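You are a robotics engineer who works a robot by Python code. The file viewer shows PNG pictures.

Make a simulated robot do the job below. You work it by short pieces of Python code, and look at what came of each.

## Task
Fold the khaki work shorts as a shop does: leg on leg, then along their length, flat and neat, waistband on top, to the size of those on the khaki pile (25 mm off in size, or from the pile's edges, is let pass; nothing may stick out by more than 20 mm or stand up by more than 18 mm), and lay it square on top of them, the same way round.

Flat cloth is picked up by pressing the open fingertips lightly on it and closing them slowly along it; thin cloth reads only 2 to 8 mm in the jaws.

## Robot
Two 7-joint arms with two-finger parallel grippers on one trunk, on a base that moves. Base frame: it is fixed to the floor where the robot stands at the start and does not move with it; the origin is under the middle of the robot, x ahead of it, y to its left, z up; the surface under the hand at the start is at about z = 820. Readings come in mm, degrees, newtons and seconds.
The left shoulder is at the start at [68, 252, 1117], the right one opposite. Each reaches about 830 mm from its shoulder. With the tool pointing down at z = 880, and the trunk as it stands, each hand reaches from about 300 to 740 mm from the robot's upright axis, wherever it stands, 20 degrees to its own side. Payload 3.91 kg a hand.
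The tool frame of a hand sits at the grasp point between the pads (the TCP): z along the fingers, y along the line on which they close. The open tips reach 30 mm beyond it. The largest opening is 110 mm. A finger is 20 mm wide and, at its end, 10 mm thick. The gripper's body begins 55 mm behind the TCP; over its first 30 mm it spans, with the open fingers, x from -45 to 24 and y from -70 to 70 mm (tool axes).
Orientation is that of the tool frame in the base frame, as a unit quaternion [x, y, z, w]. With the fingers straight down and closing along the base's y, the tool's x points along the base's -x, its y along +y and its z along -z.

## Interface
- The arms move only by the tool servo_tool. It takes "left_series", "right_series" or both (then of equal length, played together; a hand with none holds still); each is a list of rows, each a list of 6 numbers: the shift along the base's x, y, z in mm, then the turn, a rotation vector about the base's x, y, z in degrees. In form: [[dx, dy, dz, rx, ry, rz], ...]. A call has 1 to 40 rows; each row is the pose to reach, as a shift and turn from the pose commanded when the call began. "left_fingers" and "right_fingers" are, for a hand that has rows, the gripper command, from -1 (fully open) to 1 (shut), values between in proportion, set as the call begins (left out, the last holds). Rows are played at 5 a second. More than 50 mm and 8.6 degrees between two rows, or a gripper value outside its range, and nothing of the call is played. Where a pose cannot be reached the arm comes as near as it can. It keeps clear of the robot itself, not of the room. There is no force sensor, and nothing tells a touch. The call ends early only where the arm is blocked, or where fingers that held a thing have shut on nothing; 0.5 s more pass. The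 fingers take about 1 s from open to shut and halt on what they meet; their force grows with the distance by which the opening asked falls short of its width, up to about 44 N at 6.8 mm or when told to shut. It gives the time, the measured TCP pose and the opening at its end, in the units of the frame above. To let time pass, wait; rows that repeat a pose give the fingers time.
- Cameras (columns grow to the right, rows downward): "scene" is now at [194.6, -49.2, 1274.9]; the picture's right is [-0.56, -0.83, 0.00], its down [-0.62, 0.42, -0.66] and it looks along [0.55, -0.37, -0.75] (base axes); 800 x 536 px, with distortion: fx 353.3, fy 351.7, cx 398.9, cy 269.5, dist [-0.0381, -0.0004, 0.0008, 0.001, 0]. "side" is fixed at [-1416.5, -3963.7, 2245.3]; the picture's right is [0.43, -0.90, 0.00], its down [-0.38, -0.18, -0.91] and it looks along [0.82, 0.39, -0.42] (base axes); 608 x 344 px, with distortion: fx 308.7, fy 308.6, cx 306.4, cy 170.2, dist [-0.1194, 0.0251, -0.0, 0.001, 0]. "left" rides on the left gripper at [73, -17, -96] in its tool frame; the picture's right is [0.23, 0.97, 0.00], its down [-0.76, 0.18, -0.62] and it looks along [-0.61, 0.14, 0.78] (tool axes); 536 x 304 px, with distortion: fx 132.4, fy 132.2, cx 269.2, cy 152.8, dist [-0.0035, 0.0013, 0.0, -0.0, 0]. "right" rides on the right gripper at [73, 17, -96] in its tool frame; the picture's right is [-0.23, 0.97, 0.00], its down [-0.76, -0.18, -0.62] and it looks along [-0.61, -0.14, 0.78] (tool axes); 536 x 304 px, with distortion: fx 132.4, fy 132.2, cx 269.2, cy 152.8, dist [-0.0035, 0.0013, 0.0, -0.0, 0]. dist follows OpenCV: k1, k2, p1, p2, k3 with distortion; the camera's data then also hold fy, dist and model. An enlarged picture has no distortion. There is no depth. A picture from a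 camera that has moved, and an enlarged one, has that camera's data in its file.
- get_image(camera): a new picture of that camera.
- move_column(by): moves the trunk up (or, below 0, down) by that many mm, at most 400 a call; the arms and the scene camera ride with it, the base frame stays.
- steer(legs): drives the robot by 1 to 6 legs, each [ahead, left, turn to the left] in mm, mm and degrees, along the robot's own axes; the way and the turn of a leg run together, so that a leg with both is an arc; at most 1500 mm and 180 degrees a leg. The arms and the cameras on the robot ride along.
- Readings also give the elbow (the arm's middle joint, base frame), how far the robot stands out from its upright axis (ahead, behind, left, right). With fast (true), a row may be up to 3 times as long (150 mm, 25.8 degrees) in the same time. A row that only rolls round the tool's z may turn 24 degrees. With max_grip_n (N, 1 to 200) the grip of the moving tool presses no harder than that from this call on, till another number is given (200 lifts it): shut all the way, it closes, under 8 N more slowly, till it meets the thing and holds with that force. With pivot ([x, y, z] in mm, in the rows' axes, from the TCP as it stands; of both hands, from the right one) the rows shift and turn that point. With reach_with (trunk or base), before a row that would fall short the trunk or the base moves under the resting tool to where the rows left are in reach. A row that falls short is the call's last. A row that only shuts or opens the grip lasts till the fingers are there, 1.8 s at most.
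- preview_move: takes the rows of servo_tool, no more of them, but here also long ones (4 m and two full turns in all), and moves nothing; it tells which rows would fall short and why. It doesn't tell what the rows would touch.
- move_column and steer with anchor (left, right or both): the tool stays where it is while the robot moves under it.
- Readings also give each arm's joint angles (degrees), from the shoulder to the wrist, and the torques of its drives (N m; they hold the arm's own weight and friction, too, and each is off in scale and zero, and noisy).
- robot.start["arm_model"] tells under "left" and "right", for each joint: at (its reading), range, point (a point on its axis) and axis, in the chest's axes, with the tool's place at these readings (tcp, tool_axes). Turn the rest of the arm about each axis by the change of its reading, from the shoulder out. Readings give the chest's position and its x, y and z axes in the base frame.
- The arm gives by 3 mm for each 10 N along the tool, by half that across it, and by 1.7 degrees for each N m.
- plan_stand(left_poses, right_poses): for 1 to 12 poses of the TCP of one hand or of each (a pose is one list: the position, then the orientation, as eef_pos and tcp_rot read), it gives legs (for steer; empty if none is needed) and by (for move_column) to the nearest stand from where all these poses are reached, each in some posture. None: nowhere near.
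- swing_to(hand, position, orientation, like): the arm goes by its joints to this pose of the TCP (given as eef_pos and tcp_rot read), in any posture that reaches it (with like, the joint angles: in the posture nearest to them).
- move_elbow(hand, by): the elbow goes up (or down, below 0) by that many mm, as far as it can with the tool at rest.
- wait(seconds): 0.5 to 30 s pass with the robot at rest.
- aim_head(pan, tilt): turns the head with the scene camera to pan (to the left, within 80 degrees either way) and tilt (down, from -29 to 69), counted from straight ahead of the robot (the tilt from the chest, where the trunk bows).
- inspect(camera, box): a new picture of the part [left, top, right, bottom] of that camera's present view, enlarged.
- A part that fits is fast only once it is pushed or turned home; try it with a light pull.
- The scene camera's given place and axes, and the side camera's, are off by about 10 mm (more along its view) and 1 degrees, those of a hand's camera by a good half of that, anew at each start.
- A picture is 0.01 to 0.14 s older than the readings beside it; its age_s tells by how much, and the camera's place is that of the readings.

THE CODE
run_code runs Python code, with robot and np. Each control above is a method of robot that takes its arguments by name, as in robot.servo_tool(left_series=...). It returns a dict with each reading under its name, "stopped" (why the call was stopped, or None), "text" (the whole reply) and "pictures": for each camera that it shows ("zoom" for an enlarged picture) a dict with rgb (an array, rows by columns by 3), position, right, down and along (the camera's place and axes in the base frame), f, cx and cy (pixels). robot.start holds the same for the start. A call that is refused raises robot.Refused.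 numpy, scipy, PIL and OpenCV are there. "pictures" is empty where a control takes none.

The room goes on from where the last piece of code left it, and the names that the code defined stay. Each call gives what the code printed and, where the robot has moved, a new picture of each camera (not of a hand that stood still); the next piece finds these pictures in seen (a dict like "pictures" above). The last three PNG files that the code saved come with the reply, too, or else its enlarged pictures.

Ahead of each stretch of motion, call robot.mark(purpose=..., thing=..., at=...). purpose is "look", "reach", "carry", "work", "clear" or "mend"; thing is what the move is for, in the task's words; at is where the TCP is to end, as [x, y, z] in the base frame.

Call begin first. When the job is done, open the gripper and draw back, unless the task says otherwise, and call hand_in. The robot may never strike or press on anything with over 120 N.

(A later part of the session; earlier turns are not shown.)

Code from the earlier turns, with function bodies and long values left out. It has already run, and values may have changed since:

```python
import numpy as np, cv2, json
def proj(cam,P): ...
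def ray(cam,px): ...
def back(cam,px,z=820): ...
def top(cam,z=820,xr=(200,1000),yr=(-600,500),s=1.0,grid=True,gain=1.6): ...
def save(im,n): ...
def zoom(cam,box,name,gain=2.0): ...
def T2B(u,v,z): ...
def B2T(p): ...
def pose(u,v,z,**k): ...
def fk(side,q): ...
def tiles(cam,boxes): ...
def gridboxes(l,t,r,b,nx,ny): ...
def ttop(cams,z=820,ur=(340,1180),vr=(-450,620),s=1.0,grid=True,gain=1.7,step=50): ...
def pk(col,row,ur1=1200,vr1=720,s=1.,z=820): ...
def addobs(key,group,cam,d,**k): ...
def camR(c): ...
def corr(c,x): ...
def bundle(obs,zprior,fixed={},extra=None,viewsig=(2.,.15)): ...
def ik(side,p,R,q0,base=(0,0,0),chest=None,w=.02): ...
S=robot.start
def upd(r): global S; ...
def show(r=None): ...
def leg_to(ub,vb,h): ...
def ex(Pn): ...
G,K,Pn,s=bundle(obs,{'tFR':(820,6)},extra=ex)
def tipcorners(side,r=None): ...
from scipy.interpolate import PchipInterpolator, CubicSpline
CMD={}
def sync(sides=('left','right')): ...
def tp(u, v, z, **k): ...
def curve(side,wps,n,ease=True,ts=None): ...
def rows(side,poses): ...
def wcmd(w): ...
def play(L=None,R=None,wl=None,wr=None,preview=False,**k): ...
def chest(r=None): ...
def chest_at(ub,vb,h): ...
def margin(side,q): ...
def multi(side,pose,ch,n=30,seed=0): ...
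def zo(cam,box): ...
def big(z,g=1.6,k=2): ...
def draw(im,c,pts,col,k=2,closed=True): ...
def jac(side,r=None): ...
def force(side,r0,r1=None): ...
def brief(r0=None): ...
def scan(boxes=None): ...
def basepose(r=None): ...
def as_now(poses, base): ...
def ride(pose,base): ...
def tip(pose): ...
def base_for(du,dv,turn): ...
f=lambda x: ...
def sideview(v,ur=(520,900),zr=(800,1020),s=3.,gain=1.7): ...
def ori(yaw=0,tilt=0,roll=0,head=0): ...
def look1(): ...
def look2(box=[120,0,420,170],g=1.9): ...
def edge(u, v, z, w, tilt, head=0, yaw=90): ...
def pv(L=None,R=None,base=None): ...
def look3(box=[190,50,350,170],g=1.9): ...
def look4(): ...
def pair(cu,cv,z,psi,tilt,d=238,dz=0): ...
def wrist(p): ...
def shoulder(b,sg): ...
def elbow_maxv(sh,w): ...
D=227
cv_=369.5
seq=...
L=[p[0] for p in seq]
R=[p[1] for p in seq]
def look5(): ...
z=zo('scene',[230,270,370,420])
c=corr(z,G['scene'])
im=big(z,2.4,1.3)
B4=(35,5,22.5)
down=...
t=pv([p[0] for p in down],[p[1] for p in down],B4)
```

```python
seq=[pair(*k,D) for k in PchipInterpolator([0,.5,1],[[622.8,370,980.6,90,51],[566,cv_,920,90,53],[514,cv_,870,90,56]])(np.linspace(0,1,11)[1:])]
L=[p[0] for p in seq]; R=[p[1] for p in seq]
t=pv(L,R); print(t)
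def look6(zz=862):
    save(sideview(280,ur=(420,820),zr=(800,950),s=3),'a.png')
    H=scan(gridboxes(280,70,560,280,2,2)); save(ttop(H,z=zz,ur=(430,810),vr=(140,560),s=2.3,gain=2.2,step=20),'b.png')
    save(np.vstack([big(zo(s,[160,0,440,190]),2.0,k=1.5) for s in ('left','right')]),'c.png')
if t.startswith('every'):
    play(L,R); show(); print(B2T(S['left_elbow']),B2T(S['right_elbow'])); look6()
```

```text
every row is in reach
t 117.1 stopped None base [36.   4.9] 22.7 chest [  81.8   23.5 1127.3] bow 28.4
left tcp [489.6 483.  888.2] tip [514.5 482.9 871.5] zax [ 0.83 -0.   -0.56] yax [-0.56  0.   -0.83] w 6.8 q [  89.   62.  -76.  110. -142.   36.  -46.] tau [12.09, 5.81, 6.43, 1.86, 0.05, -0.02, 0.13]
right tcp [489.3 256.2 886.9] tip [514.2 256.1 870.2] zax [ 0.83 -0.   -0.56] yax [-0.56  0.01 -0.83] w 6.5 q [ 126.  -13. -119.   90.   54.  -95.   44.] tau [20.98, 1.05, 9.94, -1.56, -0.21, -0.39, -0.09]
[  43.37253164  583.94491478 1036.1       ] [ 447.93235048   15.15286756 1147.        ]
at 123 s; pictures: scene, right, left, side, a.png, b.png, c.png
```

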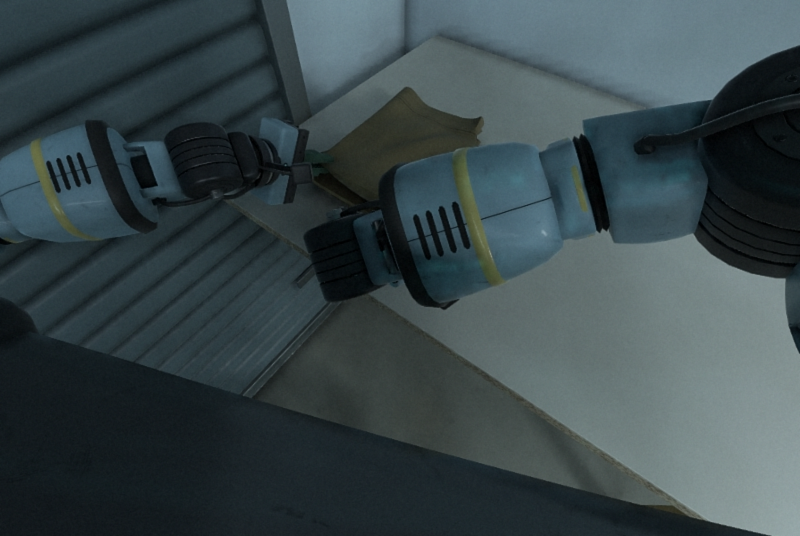

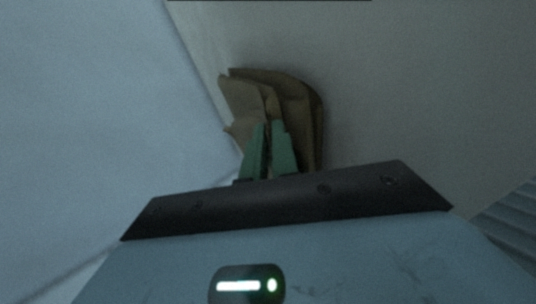

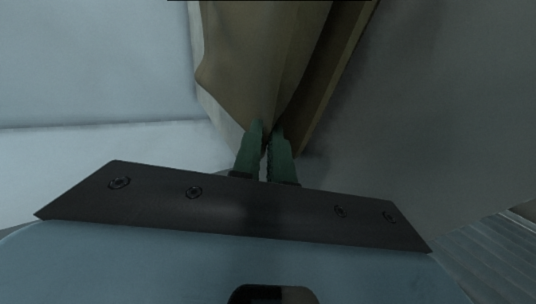

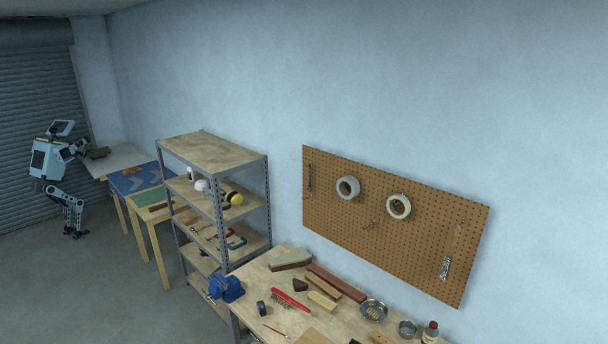

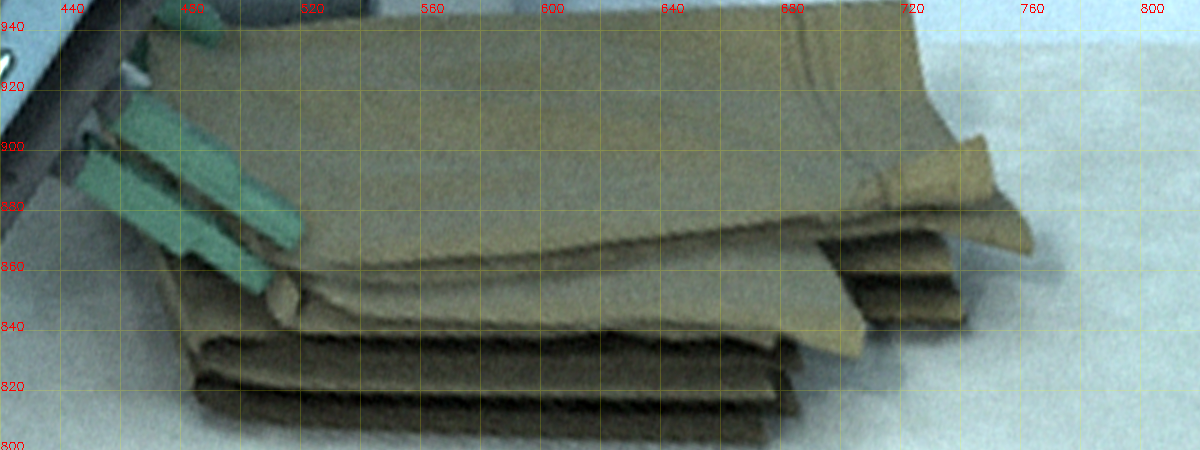

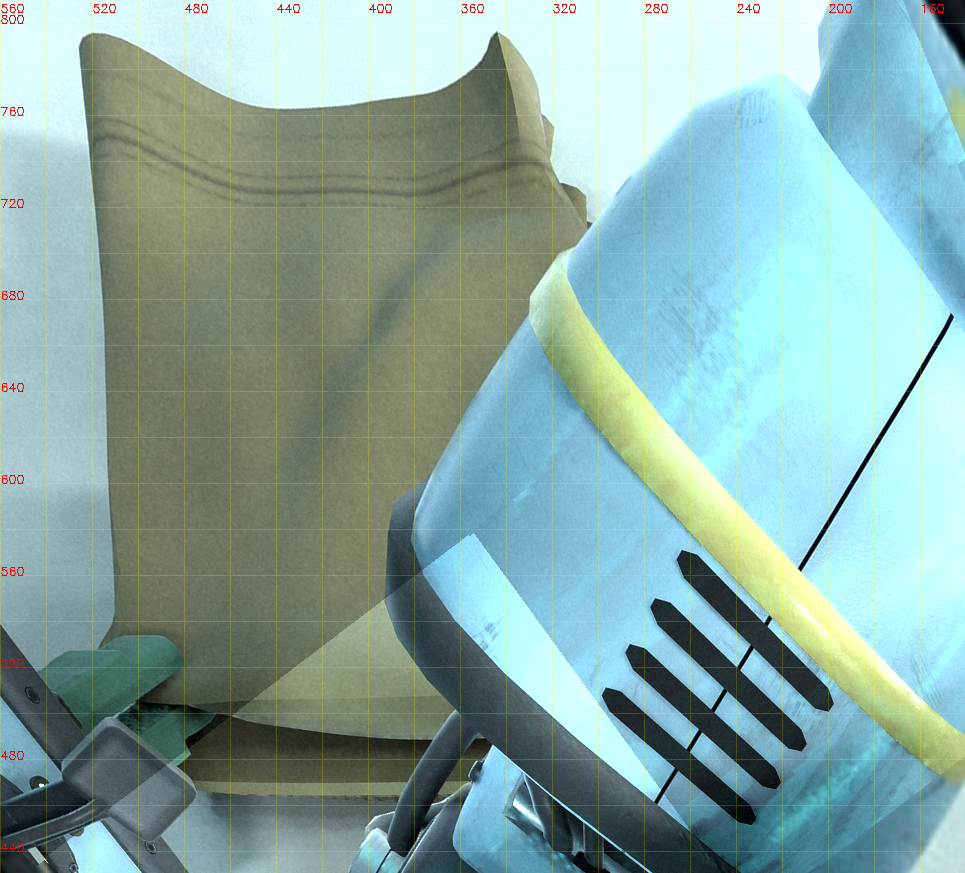

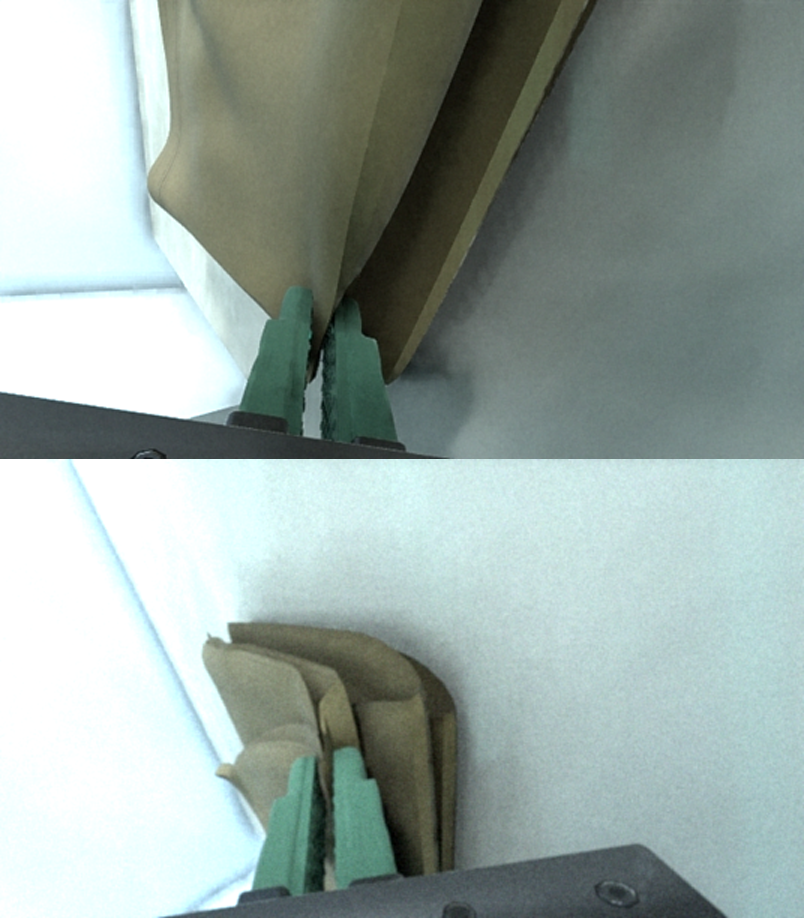

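```python
a,b=pair(496,cv_,864.5,90,56,D,dz=4)
L=curve('left',[a],3); R=curve('right',[b],3)
t=pv(L,R); print(t)
if t.startswith('every'):
    play(L,R); show(); brief(); look6()
```

```text
every row is in reach
t 129.3 stopped None base [35.9  4.9] 22.7 chest [  81.9   23.6 1126. ] bow 28.5
left tcp [471.7 483.  884.7] tip [496.6 482.9 867.9] zax [ 0.83 -0.   -0.56] yax [-0.56 -0.   -0.83] w 6.8 q [  88.   65.  -75.  113. -144.   35.  -44.] tau [11.76, 7.36, 6.22, 1.68, 0.17, 0.24, 0.08]
right tcp [471.5 256.2 880.3] tip [496.4 256.2 863.6] zax [ 0.83  0.   -0.56] yax [-0.56  0.   -0.83] w 6.5 q [ 124.  -14. -118.   91.   52.  -99.   44.] tau [17.85, 0.3, 9.22, -0.73, 0.18, -0.16, -0.11]
l tipz 866.5 err [ 0.6 -0.   1.4] w 6.8 tau [11.76, 7.36, 6.22, 1.68] | r tipz 862.5 err [0.3 0.2 1. ] w 6.5 tau [17.85, 0.3, 9.22, -0.73] chest z 1126.0
at 133 s; pictures: scene, right, left, side, a.png, b.png, c.png
```

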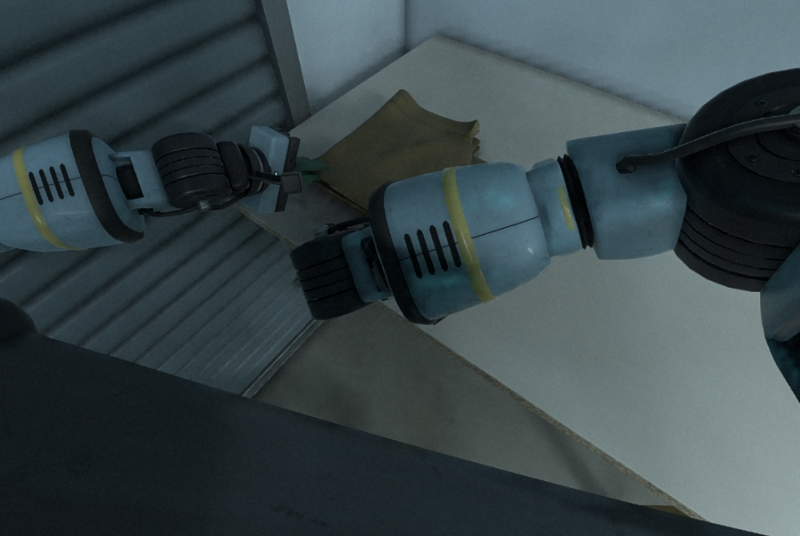

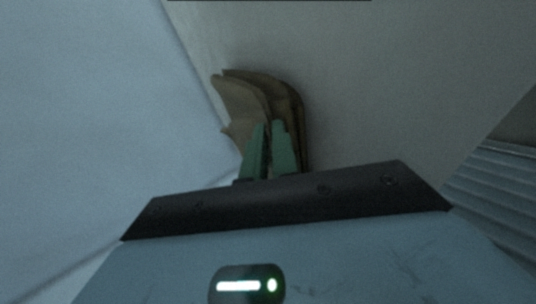

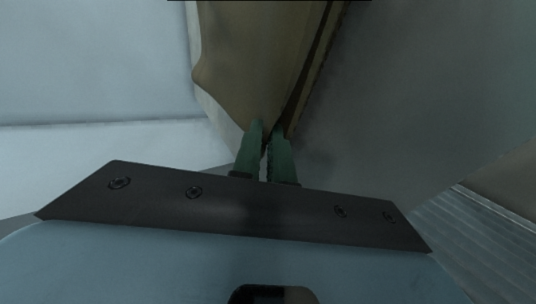

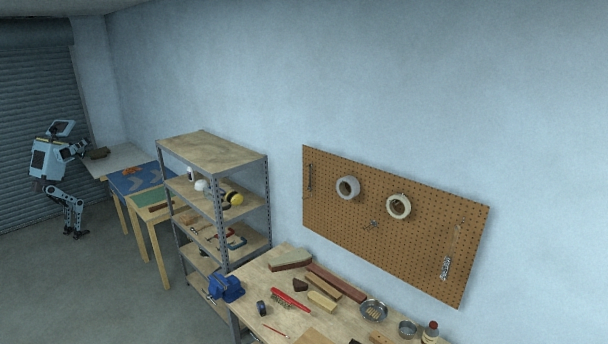

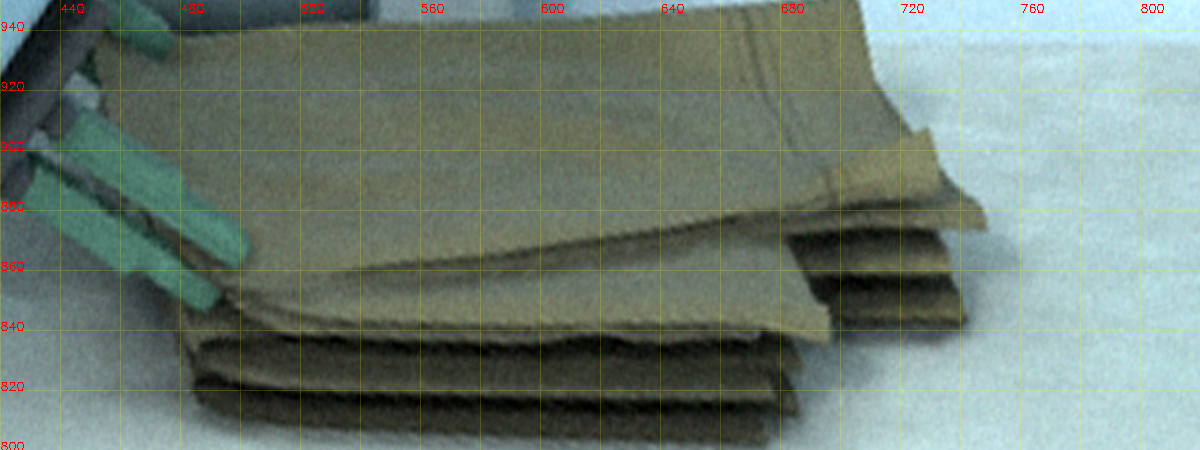

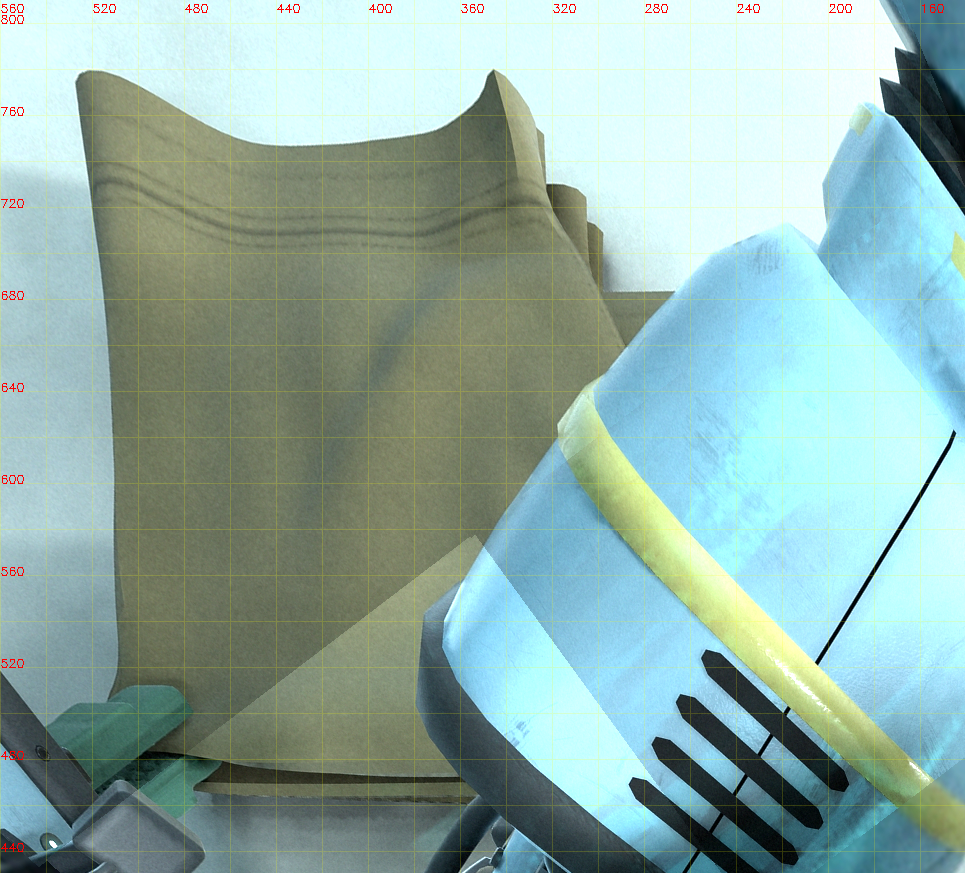

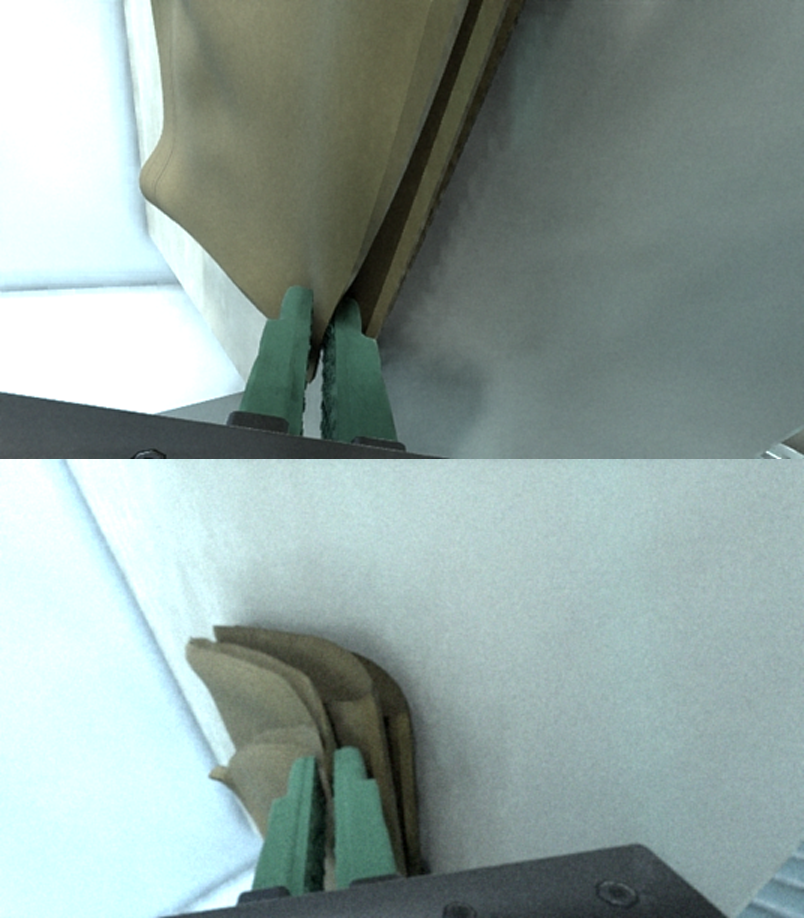

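```python
robot.mark(purpose='clear',thing='folded khaki work shorts on the pile',at=list(map(float,pair(420,cv_,930,90,25,D)[0][0])))
a,b=pair(500,cv_,875,90,56,D,dz=4)
play([a],[b]); brief()
key=np.array([[0,500,cv_,875,90,56,D],[.12,500,cv_,877,90,56,D],[.45,452,cv_,880,90,52,D],[.7,425,cv_-10,905,90,38,D+20],[1,420,cv_-40,950,80,15,D+80]])
K_=PchipInterpolator(key[:,0],key[:,1:])(np.linspace(0,1,13)[1:]); seq=[pair(*k,dz=4) for k in K_]
L=[p[0] for p in seq]; R=[p[1] for p in seq]
print(max(elbow_maxv(shoulder(basepose(),1),wrist(p)) for p in L))
t=pv(L,R); print(t)
if t.startswith('every'):
    play(L,R,wl=28,wr=28); show(); look6()
```

```text
l tipz 877.0 err [-0.   0.   0.4] w 6.8 tau [13.57, 5.33, 7.86, 2.0] | r tipz 873.0 err [0.9 0.2 0.5] w 6.5 tau [21.65, 0.95, 10.39, -1.48] chest z 1126.1
597.5964575034359
every row is in reach
t 136.8 stopped None base [35.9  4.8] 22.7 chest [  81.8   23.7 1127.1] bow 28.4
left tcp [438.7 481.3 981.4] tip [446.2 480.1 952.4] zax [ 0.25 -0.04 -0.97] yax [-0.95  0.17 -0.25] w 27.8 q [114.  54. -76. 101. -94.  86. -77.] tau [16.27, 1.97, 7.38, 0.81, 0.03, -0.24, 0.09]
right tcp [386.7 179.4 976.6] tip [394.3 178.  947.6] zax [ 0.25 -0.05 -0.97] yax [-0.95  0.17 -0.26] w 28.4 q [127.   5. -90. 110.  88. -99.  47.] tau [21.13, 0.78, 12.74, -1.68, -0.02, -0.32, 0.1]
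at 137 s; pictures: scene, right, left, side, a.png, b.png, c.png
```

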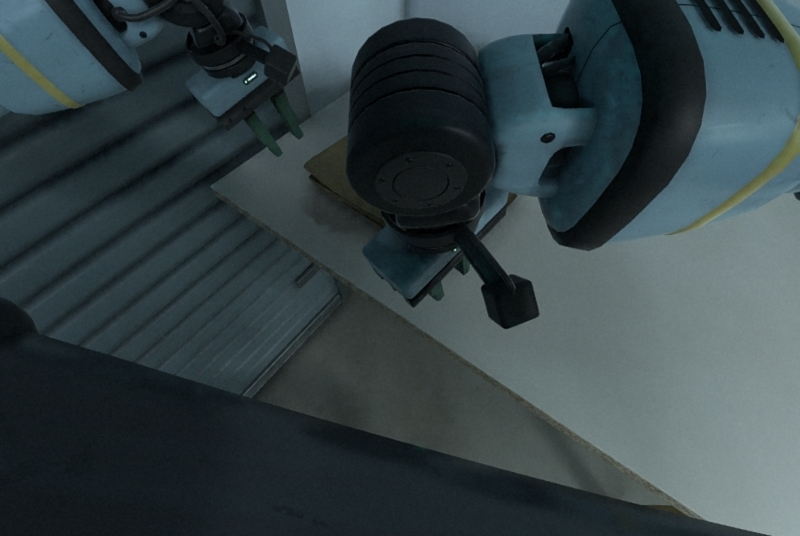

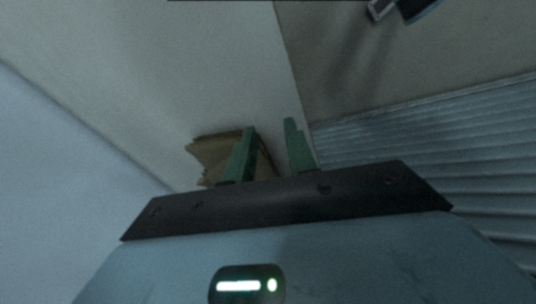

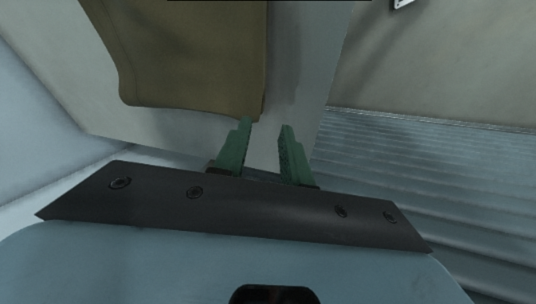

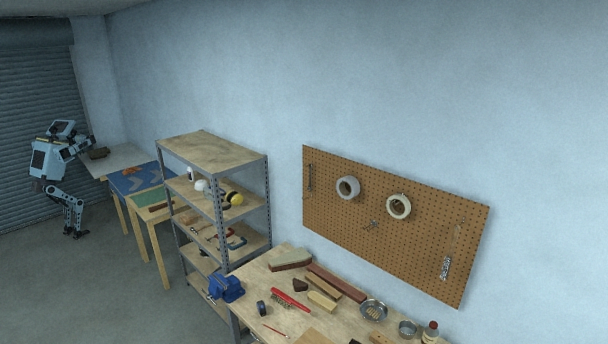

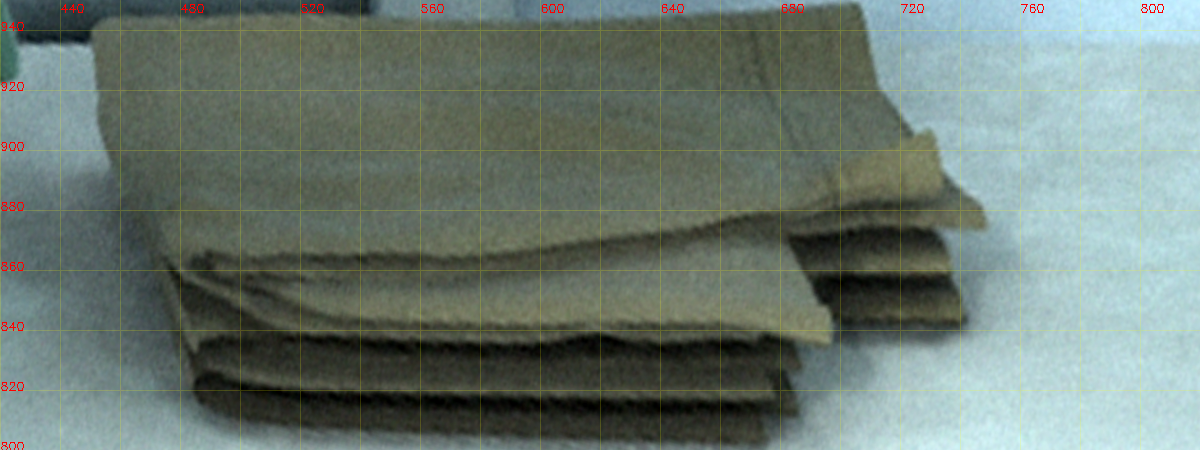

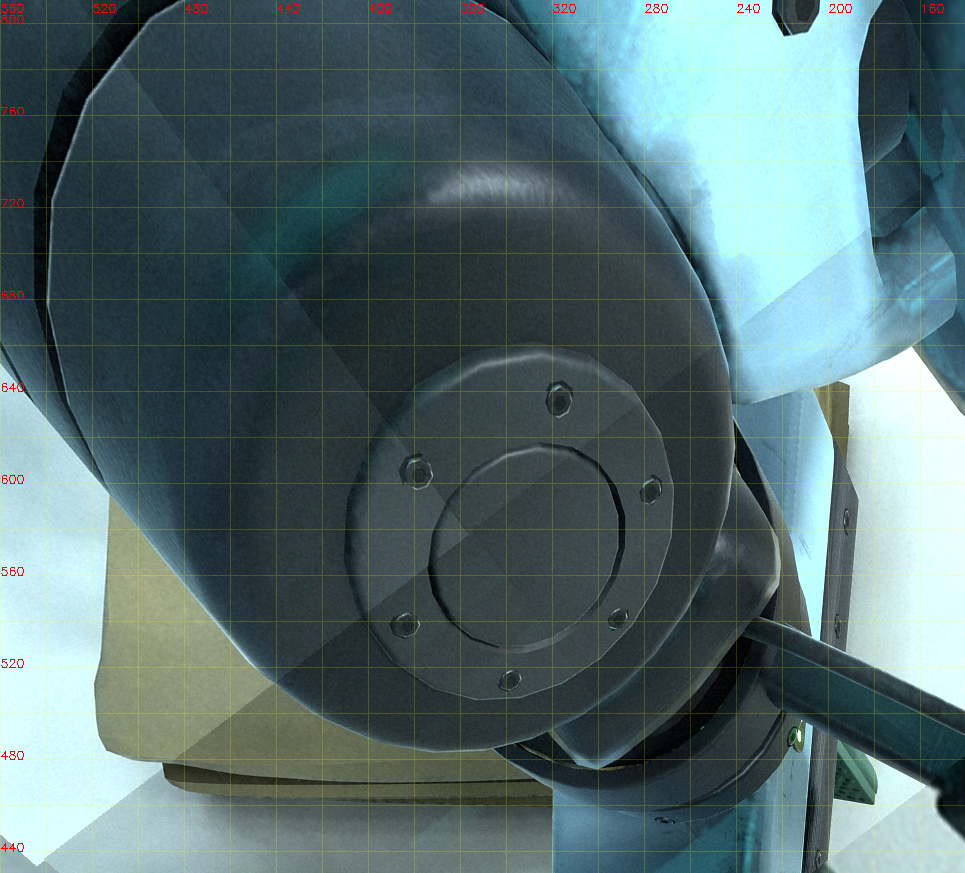

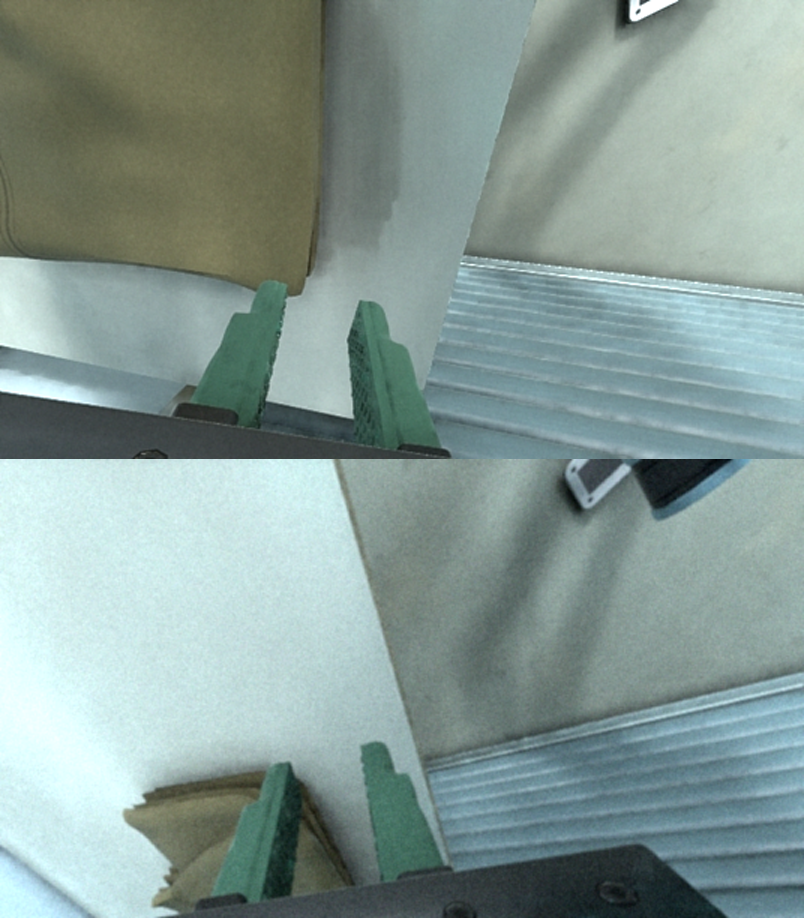

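```python
R=curve('right',[tp(470,60,945,yaw=45,tilt=8),tp(640,10,930,yaw=10)],10)
t=pv(None,R); print(t)
if t.startswith('every'):
    play(None,R); show(); look6()
    save(big(zo('scene',[290,70,540,280]),2.1,1.5),'a.png')
    save(np.vstack([big(zo('right',[330,0,536,170]),2.0,1.7),big(zo('left',[70,0,300,140]),2.0,1.7)]),'c.png')
    H=scan(gridboxes(280,70,560,280,2,2)); H5=H; save(ttop(H,z=862,ur=(430,810),vr=(140,560),s=2.3,gain=2.2,step=20),'b.png')
```

```text
every row is in reach
Traceback (most recent call last):
  File "code72", line 5, in <module>
    play(None,R); show(); look6()
    ~~~~^^^^^^^^
  File "code13", line 33, in play
    r=upd(robot.servo_tool(**a,**k))
          ~~~~~~~~~~~~~~~~^^^^^^^^^
Refused: row 4 steps farther than a row can; nothing moved
at 137 s; pictures: scene, side
```

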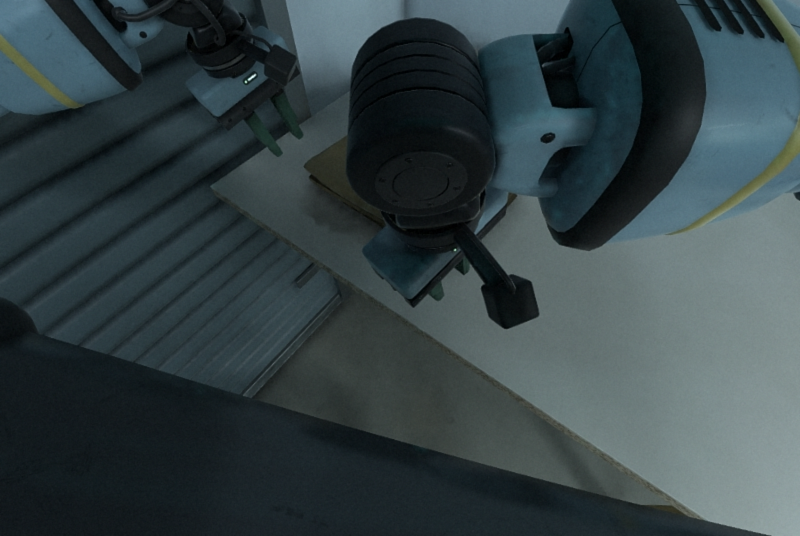

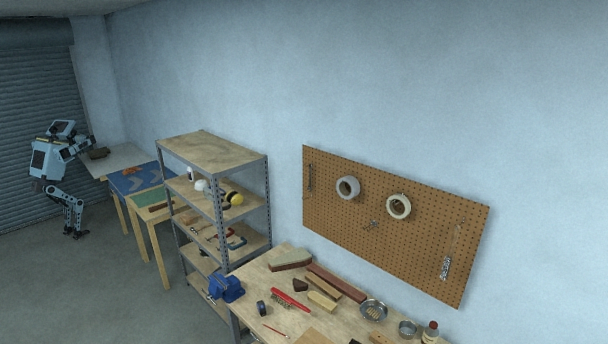

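```python
R=curve('right',[tp(520,10,1040,yaw=35,tilt=10)],9)
t=pv(None,R); print(t)
if t.startswith('every'):
    play(None,R); show()
    save(np.vstack([sideview(280,ur=(420,820),zr=(800,970),s=3),big(zo('scene',[290,70,540,280]),2.1,1.5)]),'a.png')
    save(np.vstack([big(zo('right',[300,30,500,190]),2.0,1.7),big(zo('left',[70,0,300,140]),2.0,1.7)]),'c.png')
    H5=scan(gridboxes(280,70,560,280,2,2)); save(ttop(H5,z=862,ur=(430,810),vr=(140,560),s=2.3,gain=2.2,step=20),'b.png')
```

```text
every row is in reach
t 139.1 stopped None base [35.9  4.9] 22.7 chest [  81.6   24.1 1126.9] bow 28.4
left tcp [438.9 482.4 980.9] tip [446.4 481.  951.9] zax [ 0.25 -0.04 -0.97] yax [-0.95  0.17 -0.26] w 27.8 q [114.  55. -76. 101. -94.  86. -77.] tau [17.08, 1.15, 7.76, 0.47, 0.12, -0.14, 0.04]
right tcp [ 515.4   10.4 1069.4] tip [ 520.5   10.4 1039.8] zax [ 0.17  0.   -0.99] yax [-0.57  0.82 -0.1 ] w 28.4 q [ 132.   42.  -81.  118.   98. -103.   64.] tau [21.21, -0.45, 11.17, -2.13, -0.19, -0.08, 0.06]
at 139 s; pictures: scene, right, side, a.png, c.png, b.png
```

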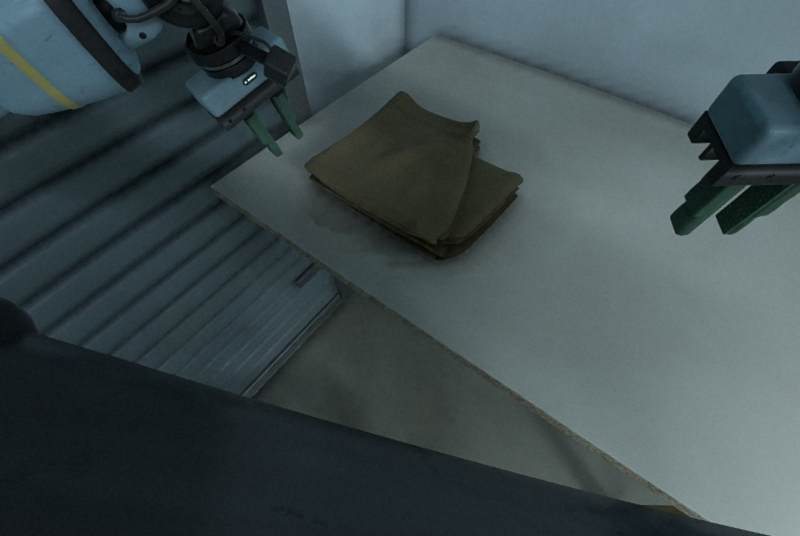

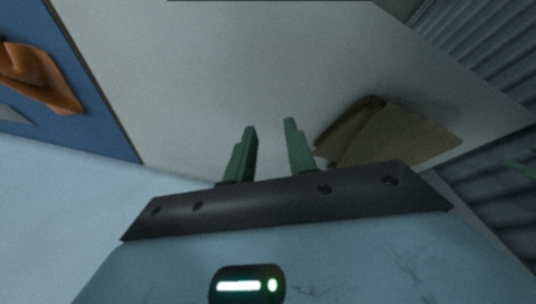

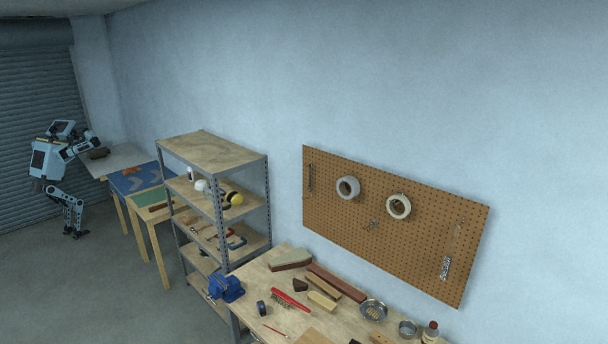

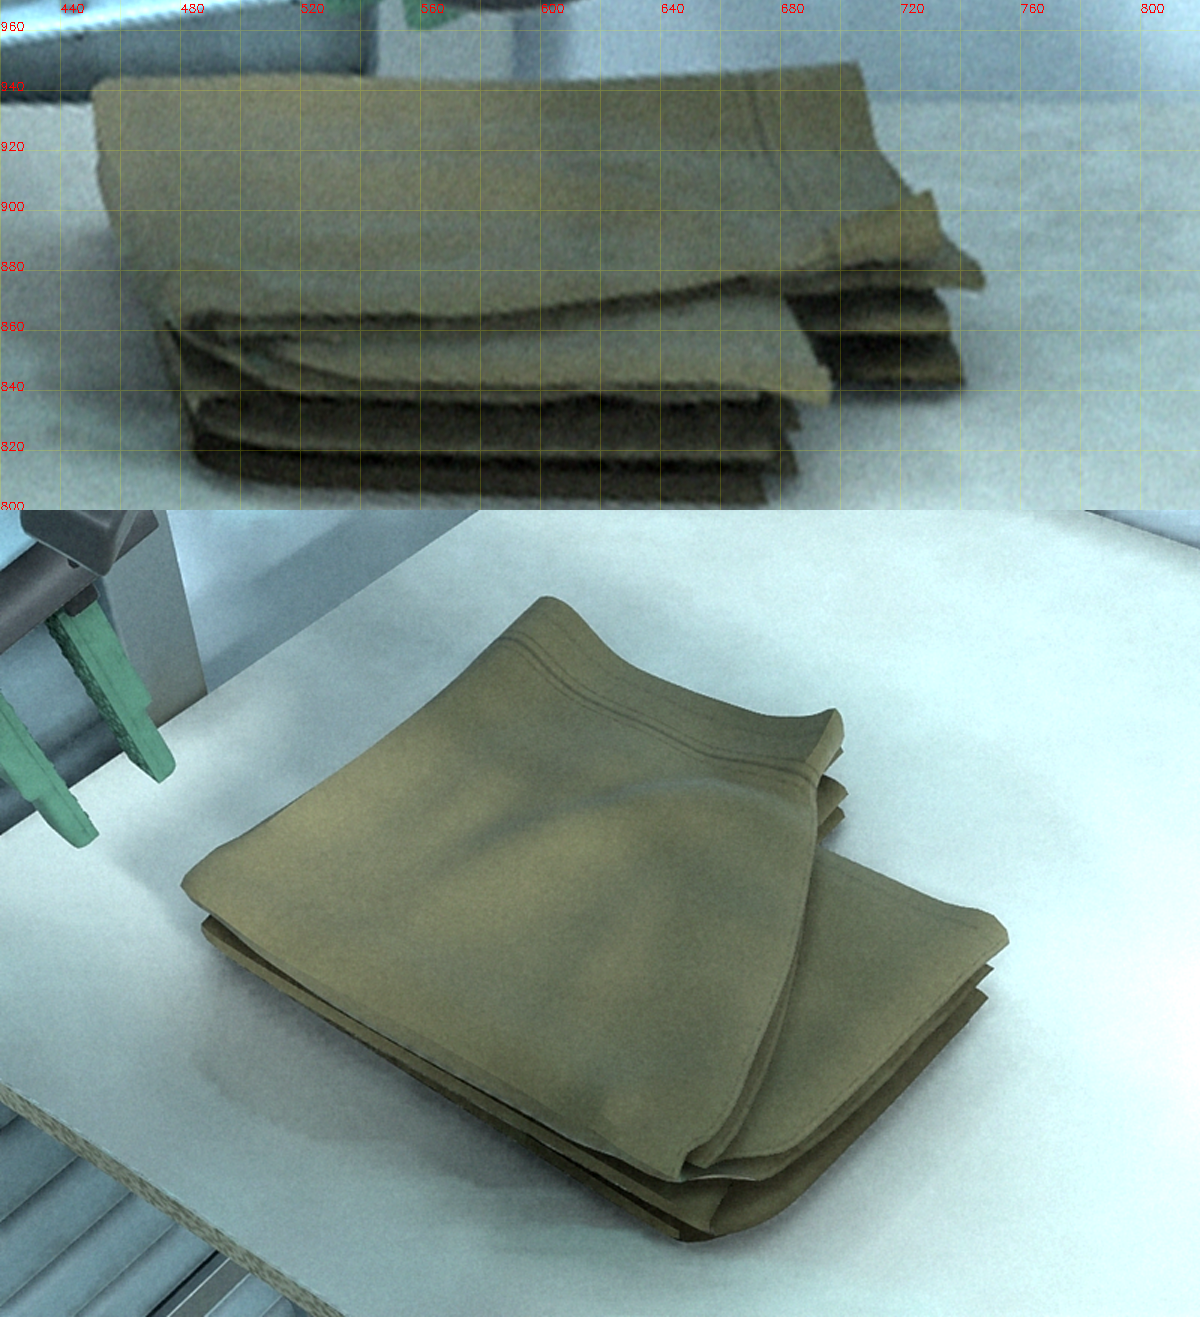

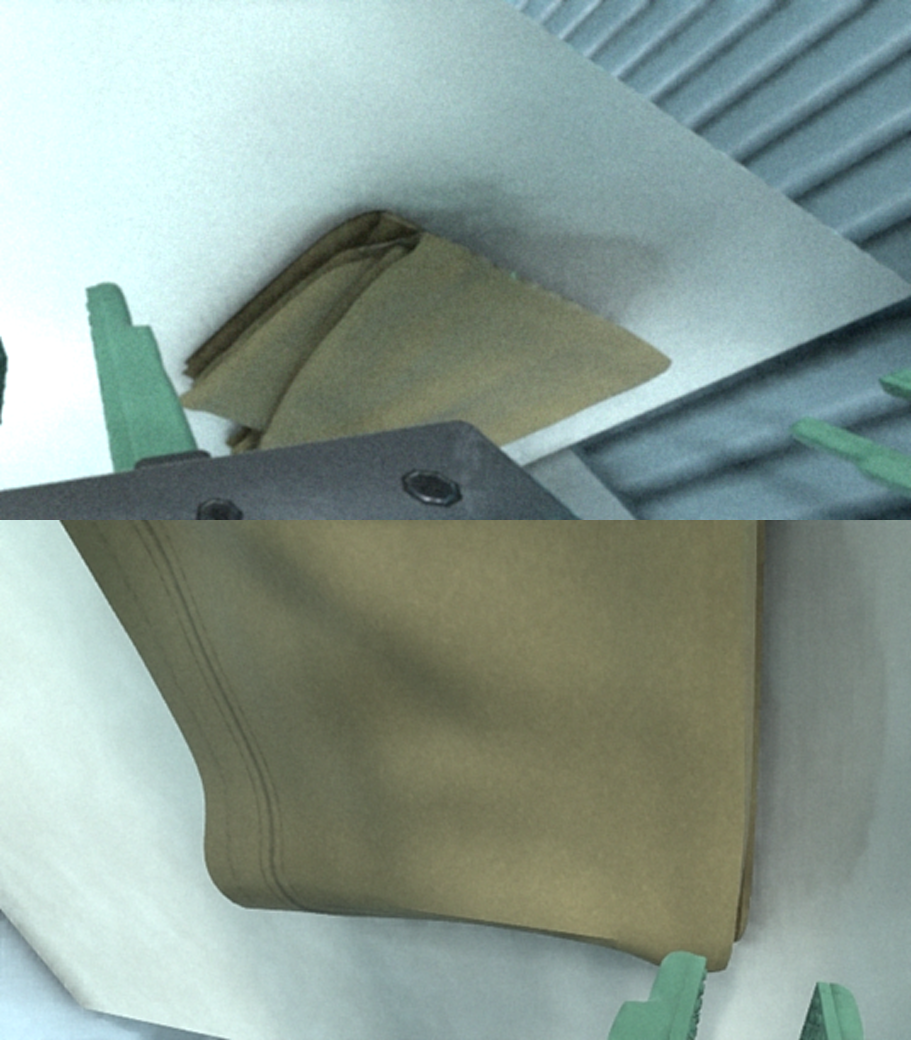

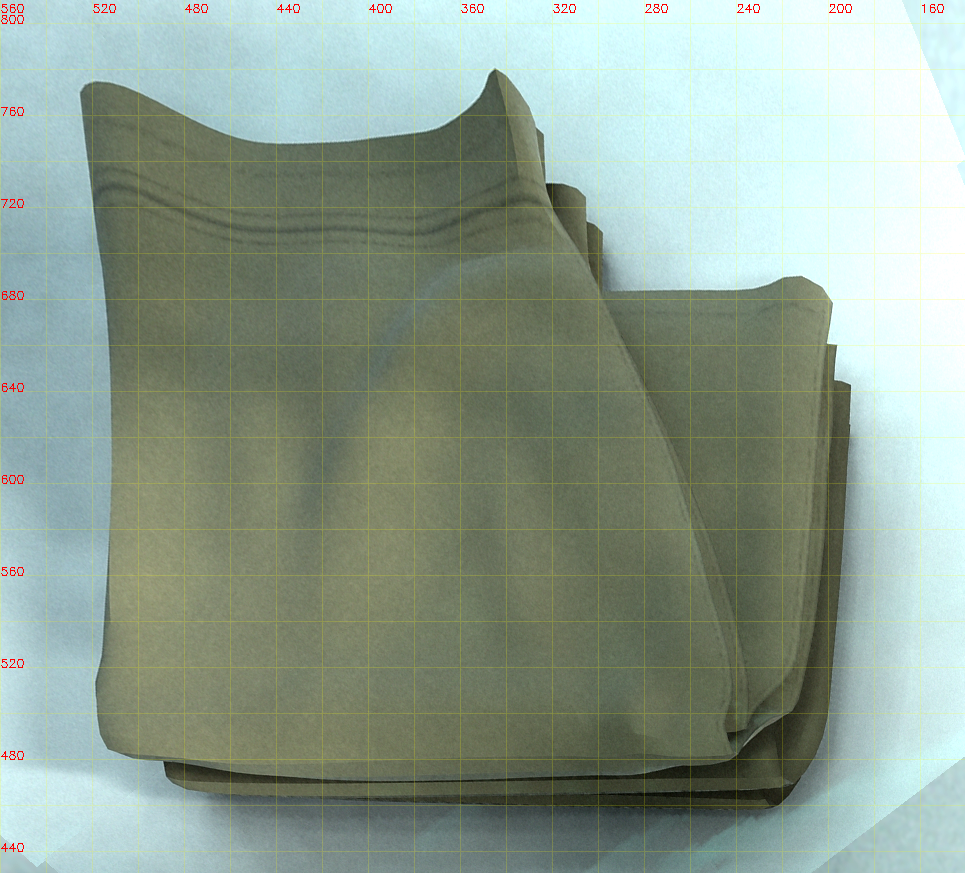

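```python
sync(); B5=(200,10,15)
print(tip(ride(CMD['left'],B5)).round(),tip(ride(CMD['right'],B5)).round())
test=[tp(735,335,925,yaw=170,tilt=-5),tp(735,330,860,yaw=180),tp(735,500,900,yaw=135),tp(715,500,860,yaw=90),tp(600,500,860,yaw=90),tp(510,500,860,yaw=90),tp(485,400,865,yaw=10),tp(485,290,865,yaw=0)]
print([round(elbow_maxv(shoulder(B5,1),wrist(p))) for p in test],pv(test,None,B5))
robot.mark(purpose='reach',thing='raised waistband corners of the folded shorts',at=list(map(float,test[1][0])))
upd(robot.steer(legs=[leg_to(*B5)])); show(); sync()
L=curve('left',[tp(738,335,918,yaw=178,tilt=-8)],14)
t=pv(L); print(t)
if t.startswith('every'):
    play(L,wl=60); show()
    save(big(zo('left',[170,40,400,175]),2.0,2),'c.png')
    save(big(zo('scene',[130,100,420,330]),2.1,1.5),'b.png')
```

```text
[671. 427. 952.] [ 681.  -49. 1040.]
[463, 476, 517, 532, 588, 604, 601, 568] every row is in reach
t 140.8 stopped None base [199.8   9.4] 15.2 chest [ 248.5   22.6 1127. ] bow 28.5
left tcp [663.6 429.2 980.4] tip [670.9 426.9 951.4] zax [ 0.24 -0.08 -0.97] yax [-0.92  0.29 -0.26] w 27.8 q [114.  55. -76. 101. -94.  86. -77.] tau [16.15, 1.31, 7.77, 0.55, 0.14, -0.07, 0.0]
right tcp [ 676.3  -48.5 1068.7] tip [ 681.4  -49.2 1039.1] zax [ 0.17 -0.02 -0.99] yax [-0.45  0.89 -0.1 ] w 28.4 q [ 132.   42.  -81.  118.   98. -103.   64.] tau [20.59, -0.56, 11.23, -2.26, -0.1, 0.01, -0.03]
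every row is in reach
Traceback (most recent call last):
  File "code74", line 11, in <module>
    play(L,wl=60); show()
    ~~~~^^^^^^^^^
  File "code13", line 33, in play
    r=upd(robot.servo_tool(**a,**k))
          ~~~~~~~~~~~~~~~~^^^^^^^^^
Refused: row 5 steps farther than a row can; nothing moved
at 141 s; pictures: scene, right, left, side
```

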